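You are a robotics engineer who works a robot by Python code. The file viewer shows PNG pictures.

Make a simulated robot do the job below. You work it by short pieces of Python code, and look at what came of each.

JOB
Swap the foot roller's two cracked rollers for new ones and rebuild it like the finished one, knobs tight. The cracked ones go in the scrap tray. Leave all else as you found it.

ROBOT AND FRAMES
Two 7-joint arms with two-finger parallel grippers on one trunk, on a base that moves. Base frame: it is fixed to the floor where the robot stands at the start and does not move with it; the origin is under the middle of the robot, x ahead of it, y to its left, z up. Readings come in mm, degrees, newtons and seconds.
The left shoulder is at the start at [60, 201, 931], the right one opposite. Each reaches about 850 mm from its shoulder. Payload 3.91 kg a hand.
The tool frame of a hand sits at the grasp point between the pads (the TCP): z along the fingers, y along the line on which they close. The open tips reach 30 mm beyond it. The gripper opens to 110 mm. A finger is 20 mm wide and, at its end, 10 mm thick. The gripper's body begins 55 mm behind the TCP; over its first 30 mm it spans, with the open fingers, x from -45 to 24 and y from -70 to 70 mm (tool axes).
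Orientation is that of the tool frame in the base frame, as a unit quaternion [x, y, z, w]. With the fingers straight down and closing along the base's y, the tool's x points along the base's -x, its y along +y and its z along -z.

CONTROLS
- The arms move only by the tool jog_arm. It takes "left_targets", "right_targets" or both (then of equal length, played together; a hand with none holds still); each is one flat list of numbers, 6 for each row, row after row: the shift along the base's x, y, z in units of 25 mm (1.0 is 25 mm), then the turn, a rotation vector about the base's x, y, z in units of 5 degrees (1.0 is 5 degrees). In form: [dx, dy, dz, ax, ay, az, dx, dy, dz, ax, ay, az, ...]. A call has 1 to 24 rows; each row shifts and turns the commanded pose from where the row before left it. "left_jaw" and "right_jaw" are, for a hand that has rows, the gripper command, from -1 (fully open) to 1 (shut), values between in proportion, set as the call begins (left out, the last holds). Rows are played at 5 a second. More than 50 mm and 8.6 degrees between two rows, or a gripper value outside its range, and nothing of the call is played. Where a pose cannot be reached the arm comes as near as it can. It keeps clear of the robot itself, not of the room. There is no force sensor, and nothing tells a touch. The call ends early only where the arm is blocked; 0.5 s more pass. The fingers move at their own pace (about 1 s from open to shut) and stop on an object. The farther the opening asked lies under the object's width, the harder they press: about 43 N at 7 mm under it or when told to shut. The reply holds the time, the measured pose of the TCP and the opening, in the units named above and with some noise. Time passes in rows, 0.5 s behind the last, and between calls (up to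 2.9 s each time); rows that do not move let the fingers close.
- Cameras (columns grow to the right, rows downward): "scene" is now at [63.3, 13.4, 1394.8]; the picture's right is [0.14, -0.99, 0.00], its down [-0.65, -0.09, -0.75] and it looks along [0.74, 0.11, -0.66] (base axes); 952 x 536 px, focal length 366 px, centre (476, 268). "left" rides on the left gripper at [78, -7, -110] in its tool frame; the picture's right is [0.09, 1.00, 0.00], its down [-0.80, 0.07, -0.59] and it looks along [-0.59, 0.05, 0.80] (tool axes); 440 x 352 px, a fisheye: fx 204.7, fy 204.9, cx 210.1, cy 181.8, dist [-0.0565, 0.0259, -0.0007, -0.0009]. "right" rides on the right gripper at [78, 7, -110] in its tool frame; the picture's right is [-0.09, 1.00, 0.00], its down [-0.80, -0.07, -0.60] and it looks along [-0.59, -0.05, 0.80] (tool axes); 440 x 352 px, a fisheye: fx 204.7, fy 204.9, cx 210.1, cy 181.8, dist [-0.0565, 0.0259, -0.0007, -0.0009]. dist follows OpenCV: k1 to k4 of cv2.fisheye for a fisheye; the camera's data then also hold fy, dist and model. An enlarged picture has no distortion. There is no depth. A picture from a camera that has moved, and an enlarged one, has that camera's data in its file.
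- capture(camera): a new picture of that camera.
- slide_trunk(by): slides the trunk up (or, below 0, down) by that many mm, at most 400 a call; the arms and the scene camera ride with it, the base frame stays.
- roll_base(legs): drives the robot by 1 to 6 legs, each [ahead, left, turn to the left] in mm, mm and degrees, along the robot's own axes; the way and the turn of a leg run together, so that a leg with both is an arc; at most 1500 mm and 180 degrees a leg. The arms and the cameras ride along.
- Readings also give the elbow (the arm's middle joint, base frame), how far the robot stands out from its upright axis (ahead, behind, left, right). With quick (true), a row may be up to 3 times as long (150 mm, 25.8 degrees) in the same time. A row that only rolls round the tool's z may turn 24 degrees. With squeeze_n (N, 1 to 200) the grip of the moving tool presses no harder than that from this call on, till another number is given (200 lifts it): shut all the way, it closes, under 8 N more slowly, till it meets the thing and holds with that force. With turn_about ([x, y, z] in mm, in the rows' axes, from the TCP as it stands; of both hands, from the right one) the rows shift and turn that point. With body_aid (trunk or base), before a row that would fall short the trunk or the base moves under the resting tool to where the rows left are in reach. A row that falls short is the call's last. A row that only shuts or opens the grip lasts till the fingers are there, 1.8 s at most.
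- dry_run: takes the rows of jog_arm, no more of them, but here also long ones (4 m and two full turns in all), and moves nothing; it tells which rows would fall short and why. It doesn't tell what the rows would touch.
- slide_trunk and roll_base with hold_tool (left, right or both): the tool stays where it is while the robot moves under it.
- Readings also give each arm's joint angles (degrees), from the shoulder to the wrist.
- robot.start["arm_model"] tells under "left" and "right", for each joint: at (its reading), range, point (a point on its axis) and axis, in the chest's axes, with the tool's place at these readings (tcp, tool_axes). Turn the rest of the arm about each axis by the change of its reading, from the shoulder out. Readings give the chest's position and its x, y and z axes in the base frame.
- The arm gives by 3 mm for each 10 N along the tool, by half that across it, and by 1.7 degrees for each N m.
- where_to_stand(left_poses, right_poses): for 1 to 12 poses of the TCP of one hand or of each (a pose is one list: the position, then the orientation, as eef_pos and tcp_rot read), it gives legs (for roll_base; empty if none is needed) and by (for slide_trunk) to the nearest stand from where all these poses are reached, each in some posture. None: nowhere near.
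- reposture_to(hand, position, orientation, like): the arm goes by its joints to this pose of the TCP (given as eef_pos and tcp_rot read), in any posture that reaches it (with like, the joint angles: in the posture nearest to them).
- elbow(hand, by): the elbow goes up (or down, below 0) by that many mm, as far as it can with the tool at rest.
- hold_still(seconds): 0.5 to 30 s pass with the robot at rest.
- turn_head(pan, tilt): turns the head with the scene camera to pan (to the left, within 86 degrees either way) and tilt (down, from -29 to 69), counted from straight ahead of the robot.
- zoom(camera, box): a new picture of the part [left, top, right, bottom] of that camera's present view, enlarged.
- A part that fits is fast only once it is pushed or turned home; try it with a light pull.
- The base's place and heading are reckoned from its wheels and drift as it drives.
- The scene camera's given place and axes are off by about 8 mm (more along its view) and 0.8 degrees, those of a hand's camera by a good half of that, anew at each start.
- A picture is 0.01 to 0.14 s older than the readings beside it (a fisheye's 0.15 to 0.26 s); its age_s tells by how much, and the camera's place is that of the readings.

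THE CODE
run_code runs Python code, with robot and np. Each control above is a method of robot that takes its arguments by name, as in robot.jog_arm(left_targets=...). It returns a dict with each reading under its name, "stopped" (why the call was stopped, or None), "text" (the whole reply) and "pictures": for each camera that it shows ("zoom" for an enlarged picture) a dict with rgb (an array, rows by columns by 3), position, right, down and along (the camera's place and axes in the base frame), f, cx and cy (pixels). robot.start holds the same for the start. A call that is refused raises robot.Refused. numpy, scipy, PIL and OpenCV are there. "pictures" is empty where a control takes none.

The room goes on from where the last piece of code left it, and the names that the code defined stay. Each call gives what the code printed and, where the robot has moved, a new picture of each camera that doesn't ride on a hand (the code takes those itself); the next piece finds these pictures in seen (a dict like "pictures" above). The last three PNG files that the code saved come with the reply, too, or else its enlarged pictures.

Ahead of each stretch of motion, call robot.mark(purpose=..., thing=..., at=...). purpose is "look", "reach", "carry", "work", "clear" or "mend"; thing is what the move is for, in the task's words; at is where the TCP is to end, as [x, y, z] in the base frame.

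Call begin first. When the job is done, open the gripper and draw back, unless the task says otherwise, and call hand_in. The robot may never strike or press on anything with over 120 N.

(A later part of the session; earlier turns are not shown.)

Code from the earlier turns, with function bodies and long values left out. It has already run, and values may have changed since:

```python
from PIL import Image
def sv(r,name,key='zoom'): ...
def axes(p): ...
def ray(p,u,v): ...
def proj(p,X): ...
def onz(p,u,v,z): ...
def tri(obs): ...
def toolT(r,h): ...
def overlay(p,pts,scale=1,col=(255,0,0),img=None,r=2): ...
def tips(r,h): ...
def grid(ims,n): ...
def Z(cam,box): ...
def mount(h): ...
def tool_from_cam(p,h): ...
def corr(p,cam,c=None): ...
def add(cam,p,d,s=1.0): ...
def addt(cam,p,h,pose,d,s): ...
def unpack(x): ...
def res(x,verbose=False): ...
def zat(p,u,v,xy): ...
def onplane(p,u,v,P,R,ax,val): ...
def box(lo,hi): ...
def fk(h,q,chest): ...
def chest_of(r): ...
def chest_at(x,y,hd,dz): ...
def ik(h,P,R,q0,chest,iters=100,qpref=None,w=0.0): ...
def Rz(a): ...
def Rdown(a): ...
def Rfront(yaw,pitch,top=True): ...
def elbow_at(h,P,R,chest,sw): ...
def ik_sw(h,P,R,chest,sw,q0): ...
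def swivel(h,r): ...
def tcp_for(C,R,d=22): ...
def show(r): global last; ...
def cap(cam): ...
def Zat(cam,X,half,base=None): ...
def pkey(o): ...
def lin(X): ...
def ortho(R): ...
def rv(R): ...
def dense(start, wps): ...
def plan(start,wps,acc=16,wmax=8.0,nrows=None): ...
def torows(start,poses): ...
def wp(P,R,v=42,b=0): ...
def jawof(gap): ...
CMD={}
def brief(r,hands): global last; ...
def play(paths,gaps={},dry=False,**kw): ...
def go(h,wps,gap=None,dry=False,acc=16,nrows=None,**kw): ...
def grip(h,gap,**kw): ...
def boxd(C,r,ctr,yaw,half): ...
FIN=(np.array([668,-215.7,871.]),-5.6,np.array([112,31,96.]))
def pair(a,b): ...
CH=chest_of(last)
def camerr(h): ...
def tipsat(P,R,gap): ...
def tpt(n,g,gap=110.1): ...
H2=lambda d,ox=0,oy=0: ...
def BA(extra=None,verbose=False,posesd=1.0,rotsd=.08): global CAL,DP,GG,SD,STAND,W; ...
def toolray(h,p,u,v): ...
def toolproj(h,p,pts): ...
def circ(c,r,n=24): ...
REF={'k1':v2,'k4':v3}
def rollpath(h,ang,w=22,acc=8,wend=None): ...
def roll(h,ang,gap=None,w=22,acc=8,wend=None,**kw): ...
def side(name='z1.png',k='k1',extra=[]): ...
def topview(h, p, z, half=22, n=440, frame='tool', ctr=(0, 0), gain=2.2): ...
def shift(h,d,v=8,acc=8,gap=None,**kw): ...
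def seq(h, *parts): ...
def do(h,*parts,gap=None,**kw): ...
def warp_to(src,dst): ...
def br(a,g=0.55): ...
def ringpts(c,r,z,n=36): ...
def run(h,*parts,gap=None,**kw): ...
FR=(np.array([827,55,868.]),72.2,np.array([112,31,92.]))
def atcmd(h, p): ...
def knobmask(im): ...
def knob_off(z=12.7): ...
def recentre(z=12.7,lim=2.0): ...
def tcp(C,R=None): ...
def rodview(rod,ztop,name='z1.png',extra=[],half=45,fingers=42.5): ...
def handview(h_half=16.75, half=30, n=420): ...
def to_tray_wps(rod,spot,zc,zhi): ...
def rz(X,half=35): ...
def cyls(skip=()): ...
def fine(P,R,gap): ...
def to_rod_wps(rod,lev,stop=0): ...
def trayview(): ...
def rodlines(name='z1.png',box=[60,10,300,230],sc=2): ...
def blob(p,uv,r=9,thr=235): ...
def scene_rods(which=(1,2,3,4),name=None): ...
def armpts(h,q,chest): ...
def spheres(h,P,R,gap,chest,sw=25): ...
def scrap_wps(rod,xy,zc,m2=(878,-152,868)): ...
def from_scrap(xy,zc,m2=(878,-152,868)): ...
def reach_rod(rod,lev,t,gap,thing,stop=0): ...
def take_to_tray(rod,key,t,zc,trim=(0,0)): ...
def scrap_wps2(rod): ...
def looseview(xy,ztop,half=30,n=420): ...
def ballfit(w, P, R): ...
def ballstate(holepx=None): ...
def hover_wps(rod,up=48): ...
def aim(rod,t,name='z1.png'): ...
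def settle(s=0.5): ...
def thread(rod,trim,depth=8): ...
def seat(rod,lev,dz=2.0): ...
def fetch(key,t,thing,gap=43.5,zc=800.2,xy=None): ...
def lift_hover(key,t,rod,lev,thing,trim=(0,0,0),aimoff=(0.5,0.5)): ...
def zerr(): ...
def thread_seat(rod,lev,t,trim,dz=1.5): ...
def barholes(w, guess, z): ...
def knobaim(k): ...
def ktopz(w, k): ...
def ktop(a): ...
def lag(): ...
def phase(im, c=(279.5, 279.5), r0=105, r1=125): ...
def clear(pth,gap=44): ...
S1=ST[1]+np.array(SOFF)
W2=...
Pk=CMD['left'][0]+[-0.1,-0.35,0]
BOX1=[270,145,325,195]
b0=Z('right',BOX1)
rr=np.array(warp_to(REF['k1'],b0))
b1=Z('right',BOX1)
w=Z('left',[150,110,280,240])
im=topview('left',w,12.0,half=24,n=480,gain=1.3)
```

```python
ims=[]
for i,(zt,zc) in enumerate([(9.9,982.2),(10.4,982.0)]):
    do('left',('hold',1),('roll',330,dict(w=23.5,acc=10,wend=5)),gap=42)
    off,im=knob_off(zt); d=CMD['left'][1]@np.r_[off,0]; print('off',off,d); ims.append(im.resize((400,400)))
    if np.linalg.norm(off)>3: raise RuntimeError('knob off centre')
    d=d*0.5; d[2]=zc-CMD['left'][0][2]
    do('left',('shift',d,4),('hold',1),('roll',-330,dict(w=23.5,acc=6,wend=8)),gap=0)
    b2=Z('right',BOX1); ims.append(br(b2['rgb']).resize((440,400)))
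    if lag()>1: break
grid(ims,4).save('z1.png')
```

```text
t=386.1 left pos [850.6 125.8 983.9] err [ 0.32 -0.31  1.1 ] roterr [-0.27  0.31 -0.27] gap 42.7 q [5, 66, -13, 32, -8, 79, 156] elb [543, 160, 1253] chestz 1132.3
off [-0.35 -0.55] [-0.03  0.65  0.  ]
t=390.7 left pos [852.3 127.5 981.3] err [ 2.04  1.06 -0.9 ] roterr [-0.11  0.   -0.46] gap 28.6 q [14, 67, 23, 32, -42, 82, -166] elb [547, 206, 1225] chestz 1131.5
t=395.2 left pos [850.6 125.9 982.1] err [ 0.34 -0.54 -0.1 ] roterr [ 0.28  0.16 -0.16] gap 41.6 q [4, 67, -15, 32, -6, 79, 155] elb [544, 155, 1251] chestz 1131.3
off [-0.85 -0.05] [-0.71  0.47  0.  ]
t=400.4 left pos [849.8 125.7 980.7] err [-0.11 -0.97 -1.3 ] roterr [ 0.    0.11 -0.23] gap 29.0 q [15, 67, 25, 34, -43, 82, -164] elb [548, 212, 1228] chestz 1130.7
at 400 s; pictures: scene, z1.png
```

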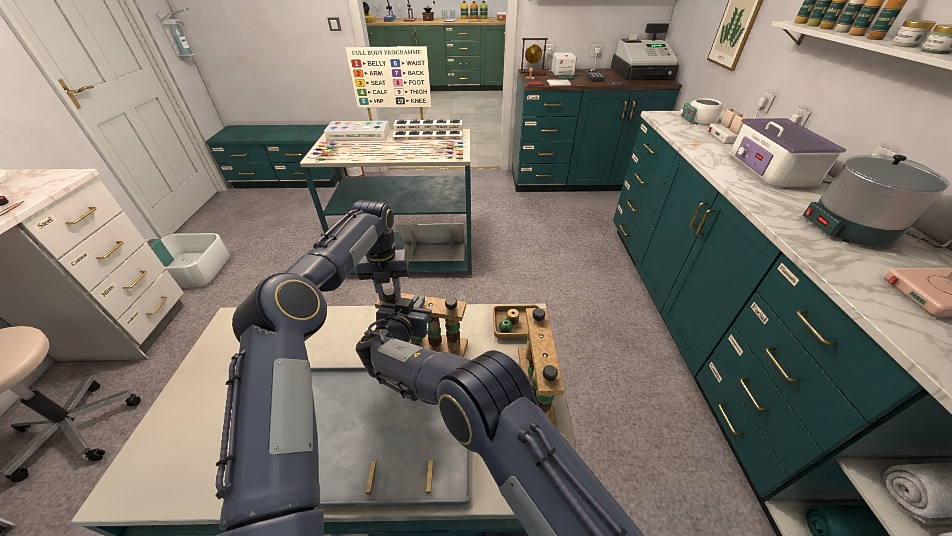

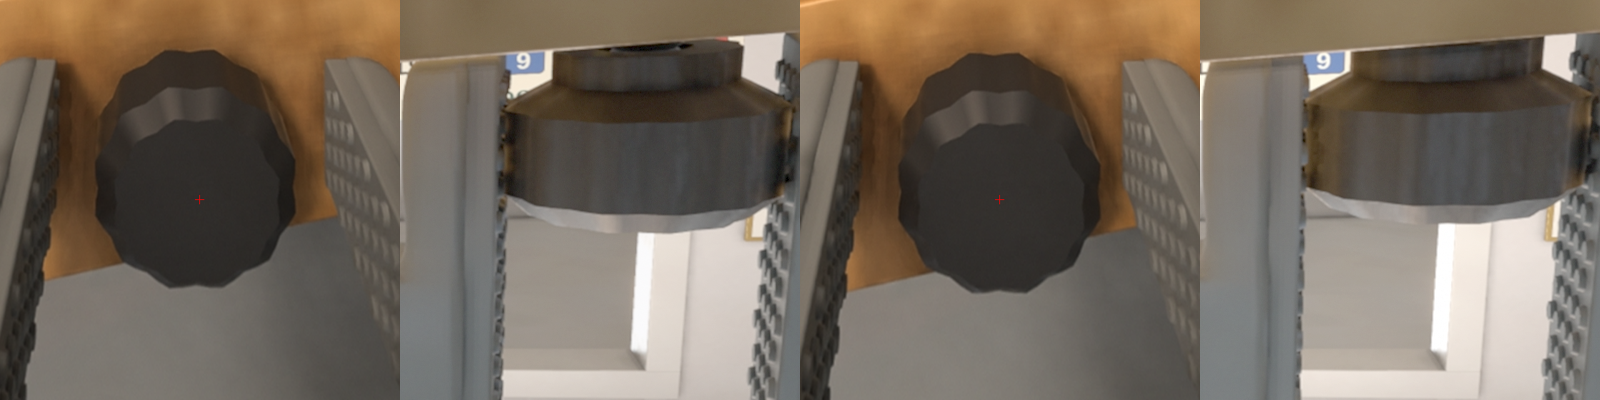

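```python
do('left',('hold',1),('roll',330,dict(w=23.5,acc=10,wend=5)),gap=42)
off,im=knob_off(11.3); d=CMD['left'][1]@np.r_[off,0]; print('off',off,d)
if np.linalg.norm(off)>3: raise RuntimeError('knob off centre')
d=d*0.4; d[2]=981.7-CMD['left'][0][2]
do('left',('shift',d,4),('hold',1),('roll',-330,dict(w=23.5,acc=6,wend=6)),gap=0)
b4=Z('right',BOX1); off,im=knob_off(12.0)
grid([im.resize((480,480)),br(b4['rgb']).resize((528,480)),br(np.array(warp_to(REF['k1'],b4))).resize((528,480))],3).save('z1.png')
print('lag',lag(),phase(im))
if lag()<0.8: do('left',('hold',1),('roll',180,dict(w=23.5,acc=10,wend=5)),gap=42)
```

```text
t=405.0 left pos [849.9 126.8 984.6] err [-0.01  0.13  2.6 ] roterr [-0.11  0.03 -0.02] gap 41.6 q [4, 66, -15, 33, -6, 78, 156] elb [545, 155, 1253] chestz 1130.6
off [ 0.75 -0.55] [0.92 0.1  0.  ]
t=409.6 left pos [849.3 126.8 980.8] err [-0.98  0.09 -0.9 ] roterr [-0.11  0.    0.  ] gap 28.6 q [14, 66, 23, 33, -42, 82, -165] elb [548, 206, 1229] chestz 1129.5
lag 6.613715869646773e-14 (np.float64(14.759206664760285), np.float64(1.0504169544450213), -2, 8)
t=413.4 left pos [849.5 126.5 980.7] err [-0.78 -0.21 -1.  ] roterr [-0.23  0.11 -0.46] gap 41.7 q [9, 66, 3, 33, -23, 80, 10] elb [546, 182, 1242] chestz 1129.4
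at 413 s; pictures: scene, z1.png
```

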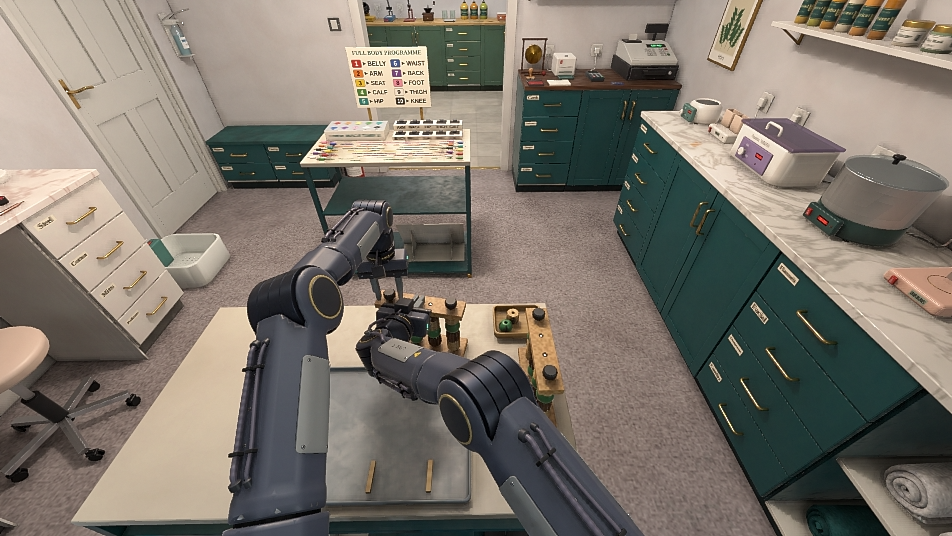

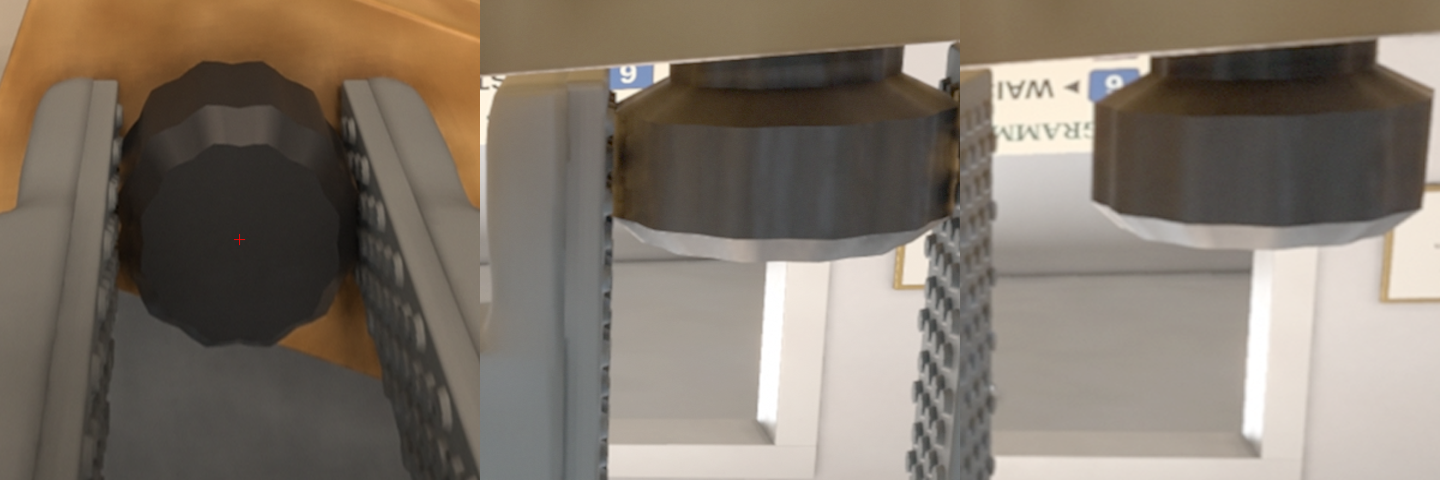

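```python
off,im0=knob_off(12.2); ph0=phase(im0); print('before',np.round(ph0,2),off)
do('left',('hold',2),('roll',-128,dict(w=15,acc=5,wend=2.5)),('hold',1),gap=0)
off,im1=knob_off(12.3); ph1=phase(im1); print('lag',round(lag(),2),np.round(ph1,2),'change',(ph1[0]-ph0[0]+25)%30-25)
do('left',('roll',-20,dict(w=7,acc=6,wend=4)),('hold',1))
off,im2=knob_off(12.3); ph2=phase(im2); print('lag',round(lag(),2),np.round(ph2,2),'change',(ph2[0]-ph1[0]+25)%30-25)
b5=Z('right',BOX1)
grid([im0.resize((400,400)),im1.resize((400,400)),im2.resize((400,400)),br(b5['rgb']).resize((440,400))],4).save('z1.png')
```

```text
before [-14.99   1.13   2.    -4.  ] [3.25 0.05]
t=417.4 left pos [849.6 127.8 981.1] err [-0.68  1.09 -0.6 ] roterr [-0.1  -0.05  0.72] gap 28.4 q [13, 66, 19, 33, -38, 81, -113] elb [547, 201, 1235] chestz 1131.6
lag 0.72 [ 9.12  1.12  2.   14.  ] change -5.890202674393379
t=418.5 left pos [850.6 127.1 981.8] err [0.32 0.39 0.1 ] roterr [-0.11 -0.03  0.63] gap 28.7 q [14, 67, 21, 33, -39, 82, -133] elb [551, 203, 1235] chestz 1131.6
lag 0.63 [-9.19  1.17  0.   -2.  ] change -18.311573183677325
at 419 s; pictures: scene, z1.png
```

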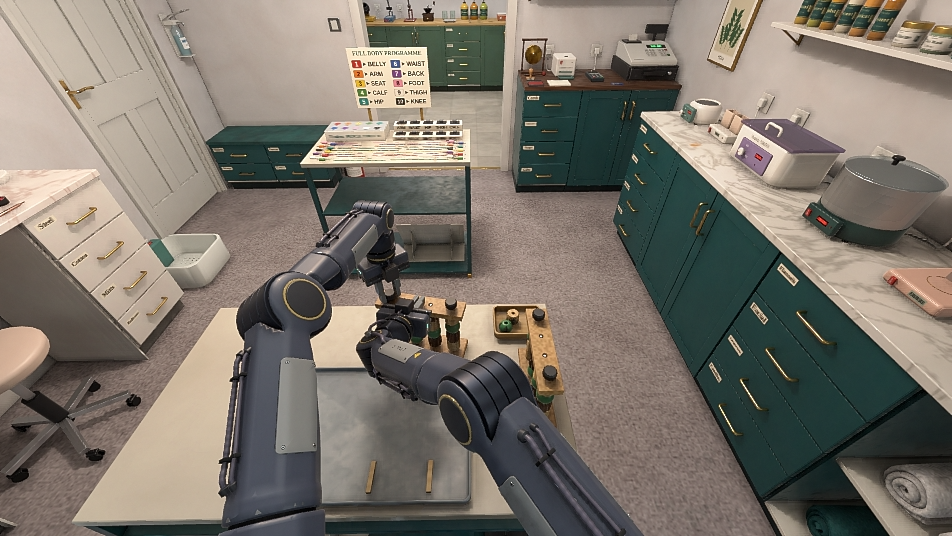

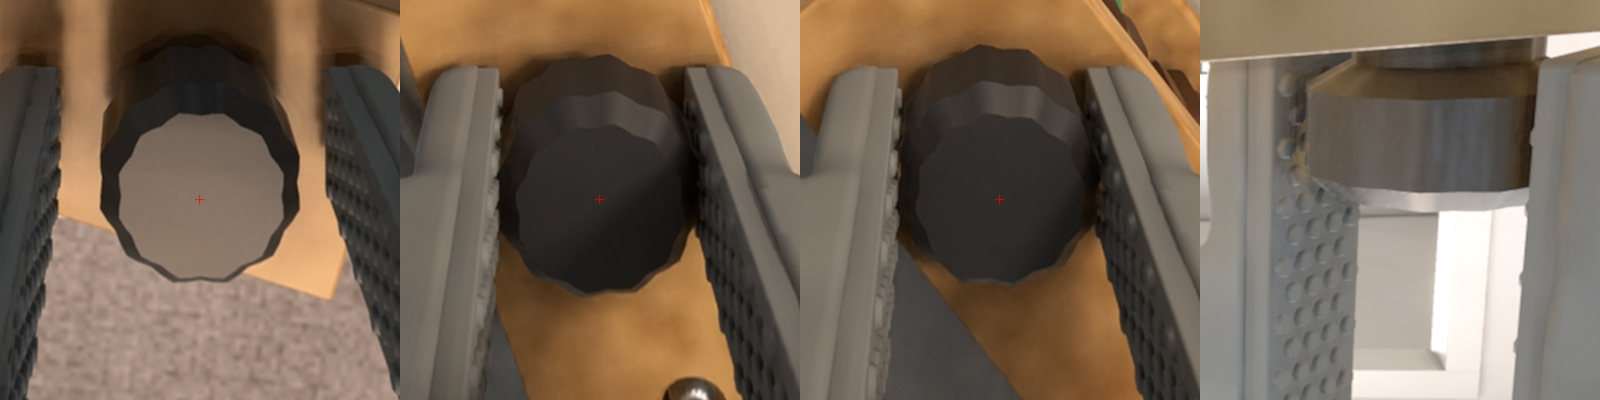

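```python
PL=CMD['left'][0]; PR,RR=CMD['right']
WL=[wp(PL+[0,0,50],Rdown(-148),v=22,b=20),wp([800,230,1060],Rdown(-120),v=40,b=50),wp([620,330,1080],Rdown(-70),v=40)]
WR=[wp(PR+[0,0,20],RR,v=10,b=8),wp([720,25,1003],Rfront(-13,22,top=False),v=35,b=40),wp([620,-110,1090],Rfront(2,34,top=False),v=42,b=50),wp([520,-270,1110],Rfront(15,45,top=False),v=42)]
pl=seq('left',('hold',3),('wps',WL,12)); pr=seq('right',('hold',4),('wps',WR,12))
n=max(len(pl),len(pr)); pl+= [pl[-1]]*(n-len(pl)); pr+=[pr[-1]]*(n-len(pr))
for i,(a_,b_) in enumerate(zip(pl,pr)):
    g=44 if i<11 else 100; gr=4 if i<11 else 100
    L=spheres('left',*a_,g,CH); R_=spheres('right',*b_,gr,CH,sw=-12)
    print(i,a_[0].round(0),b_[0].round(0),'LR',round(pair(L,R_)),'Lframe',round(boxd(*L,*FR)),'Rframe',round(boxd(*R_,*FR)),'Rfin',round(boxd(*R_,*FIN)))
r=play({'left':pl,'right':pr},dry=True)
```

```text
0 [850. 127. 982.] [804.  61. 961.] LR 40 Lframe -9 Rframe -18 Rfin 215
1 [850. 127. 982.] [804.  61. 961.] LR 40 Lframe -9 Rframe -18 Rfin 215
2 [850. 127. 982.] [804.  61. 961.] LR 40 Lframe -9 Rframe -18 Rfin 215
3 [850. 127. 989.] [804.  61. 961.] LR 40 Lframe -1 Rframe -18 Rfin 215
4 [ 850.  127. 1008.] [804.  61. 968.] LR 43 Lframe 17 Rframe -11 Rfin 215
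5 [ 848.  131. 1028.] [803.  61. 977.] LR 51 Lframe 37 Rframe -2 Rfin 215
6 [ 837.  155. 1039.] [794.  57. 984.] LR 67 Lframe 49 Rframe 5 Rfin 210
7 [ 822.  185. 1048.] [771.  47. 990.] LR 99 Lframe 57 Rframe 11 Rfin 198
8 [ 805.  213. 1055.] [742.  34. 998.] LR 132 Lframe 68 Rframe 27 Rfin 182
9 [ 783.  236. 1061.] [ 717.   16. 1009.] LR 160 Lframe 88 Rframe 48 Rfin 163
10 [ 756.  254. 1065.] [ 694.  -11. 1026.] LR 191 Lframe 113 Rframe 69 Rfin 142
11 [ 726.  271. 1068.] [ 673.  -39. 1044.] LR 219 Lframe 125 Rframe 99 Rfin 104
12 [ 697.  287. 1071.] [ 652.  -67. 1062.] LR 256 Lframe 155 Rframe 122 Rfin 94
13 [ 668.  304. 1075.] [ 631.  -96. 1079.] LR 297 Lframe 189 Rframe 147 Rfin 94
14 [ 642.  318. 1078.] [ 609. -128. 1091.] LR 342 Lframe 220 Rframe 176 Rfin 100
15 [ 626.  327. 1079.] [ 588. -161. 1096.] LR 380 Lframe 240 Rframe 205 Rfin 105
16 [ 620.  330. 1080.] [ 567. -194. 1101.] LR 400 Lframe 248 Rframe 236 Rfin 109
17 [ 620.  330. 1080.] [ 548. -226. 1104.] LR 412 Lframe 248 Rframe 268 Rfin 112
18 [ 620.  330. 1080.] [ 533. -250. 1107.] LR 418 Lframe 248 Rframe 294 Rfin 116
19 [ 620.  330. 1080.] [ 524. -264. 1109.] LR 421 Lframe 248 Rframe 310 Rfin 120
20 [ 620.  330. 1080.] [ 520. -270. 1110.] LR 422 Lframe 248 Rframe 316 Rfin 122
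rows 21 dry: every row is in reach
at 419 s; pictures: scene
```

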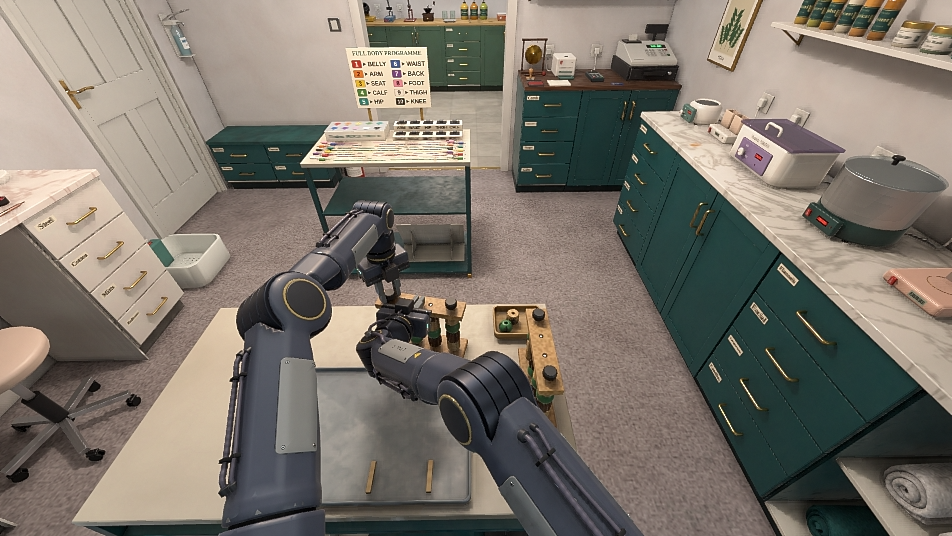

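```python
robot.mark(purpose="clear",thing="the rebuilt foot roller",at=[620,330,1080])
play({'left':pl[:11],'right':pr[:11]},{'left':46})
r1=Z('right',[60,60,400,300]); l1=Z('left',[60,20,380,300])
play({'left':pl[11:],'right':pr[11:]},{'left':110,'right':110})
s1=Z('scene',[350,275,580,425])
br(s1['rgb']).save('z1.png')
grid([br(r1['rgb']),br(l1['rgb'])],2).save('z2.png')
```

```text
t=422.4 left pos [ 756.7  256.5 1064.1] err [ 0.79  2.01 -0.8 ] roterr [-0.14  0.19 -0.23] gap 45.2 q [28, 38, 19, 64, -32, 76, -100] elb [453, 297, 1348] chestz 1130.2
t=422.4 right pos [ 690.7  -12.7 1023.5] err [-2.89 -2.05 -2.48] roterr [0.24 0.03 0.17] gap 3.7 q [-50, 63, -7, 93, -116, 46, 137] elb [358, -117, 1355] chestz 1130.2
t=425.5 left pos [ 619.9  328.9 1079.3] err [-0.1 -1.1 -0.7] roterr [-0.16 -0.03 -0.37] gap 109.7 q [38, 16, 11, 92, -23, 65, -75] elb [338, 308, 1420] chestz 1131.9
t=425.5 right pos [ 521.4 -271.  1111.1] err [ 1.4 -1.   1.1] roterr [ 0.04 -0.06 -0.06] gap 109.7 q [-39, 8, -36, 127, -142, -10, 113] elb [140, -319, 1454] chestz 1131.9
at 425 s; pictures: scene, z1.png, z2.png
```

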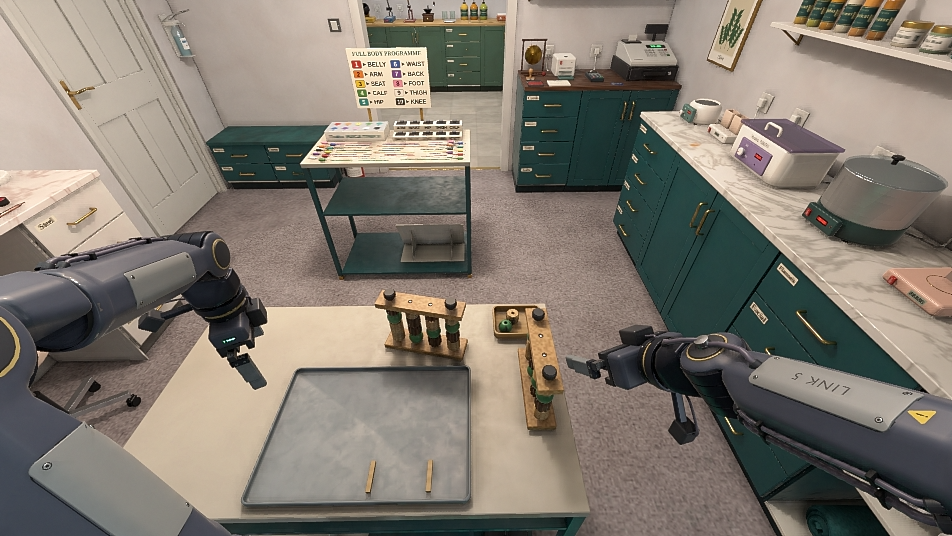

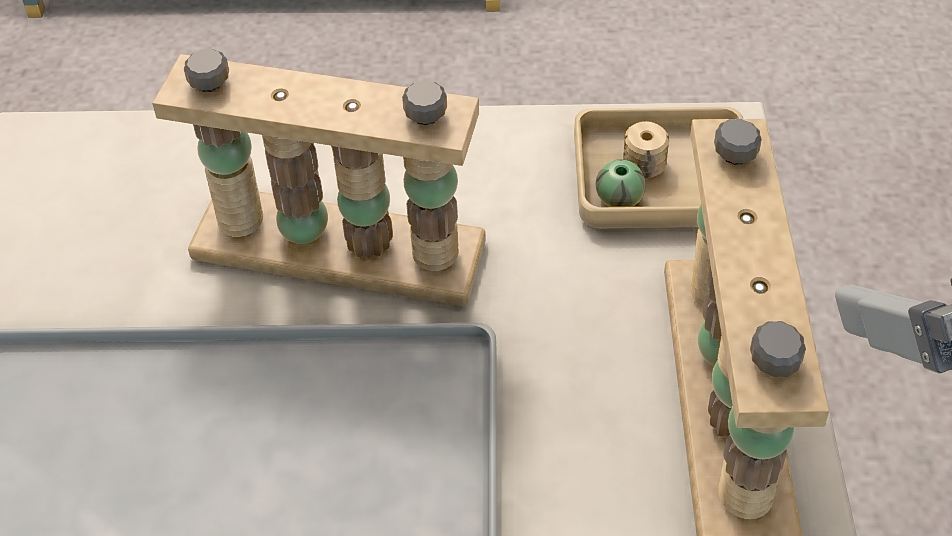

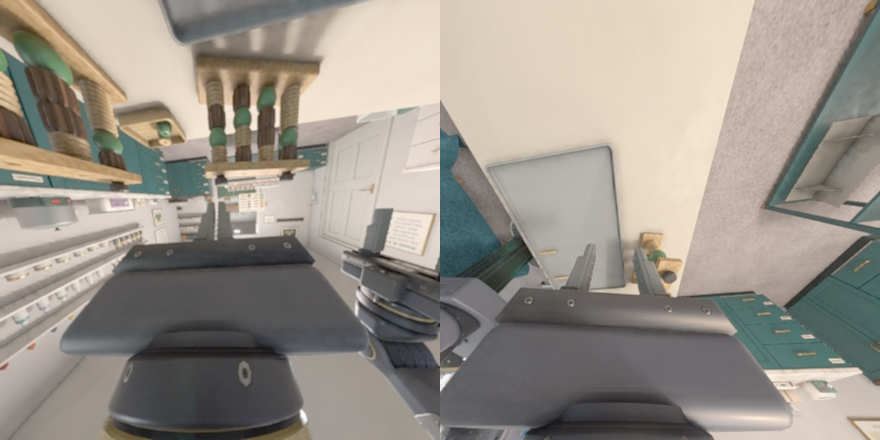

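```python
s2=Z('scene',[360,282,490,365]); br(s2['rgb']).save('z1.png')
ra=Zat('right',np.array([827,53,880.]),45); rb=Zat('right',FIN[0],75)
grid([br(ra['rgb']).rotate(180).resize((640,640)),br(rb['rgb']).rotate(180).resize((640,640))],2).save('z2.png')
Image.fromarray(robot.start['pictures']['scene']['rgb']).save('z3.png')
```

```text
at 425 s; pictures: z1.png, z2.png, z3.png
```

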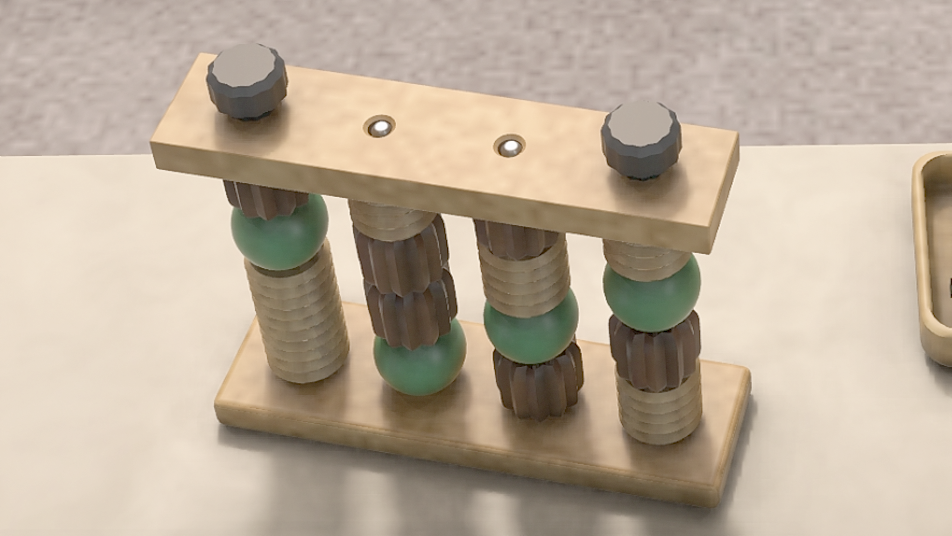

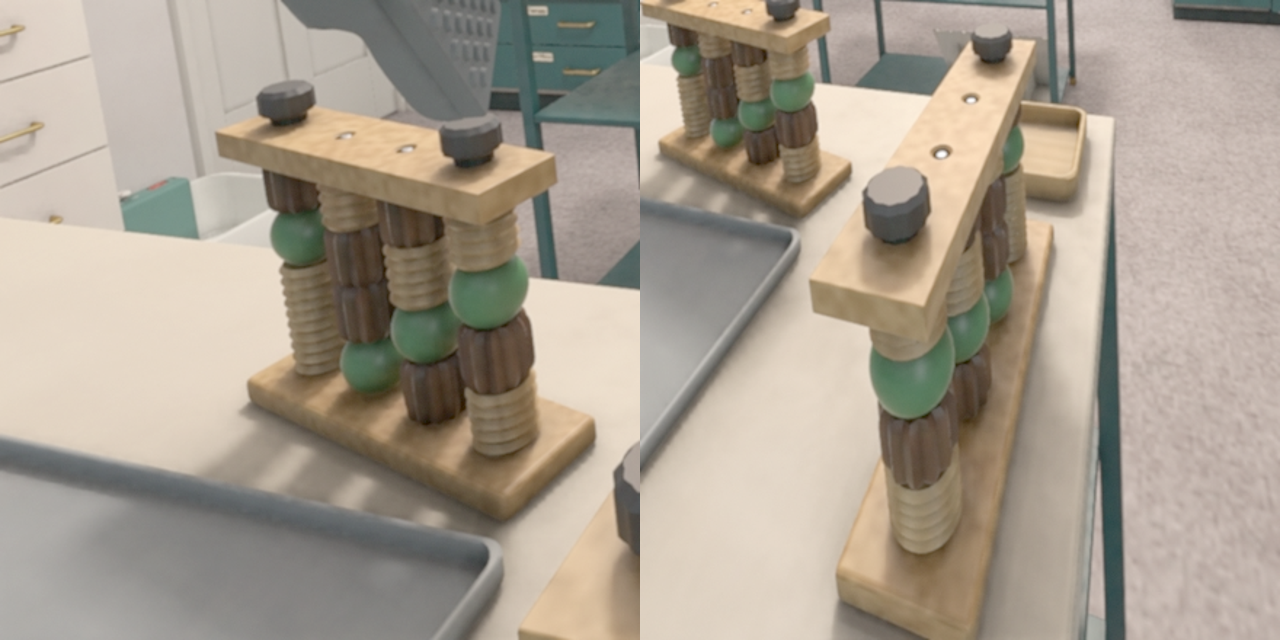

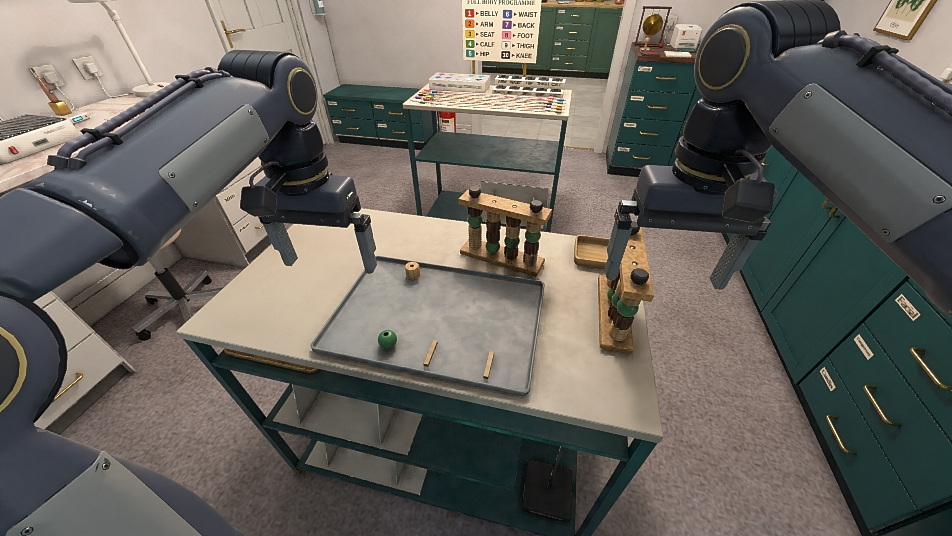

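Request:
hand_in()

```text
Handed in.
```

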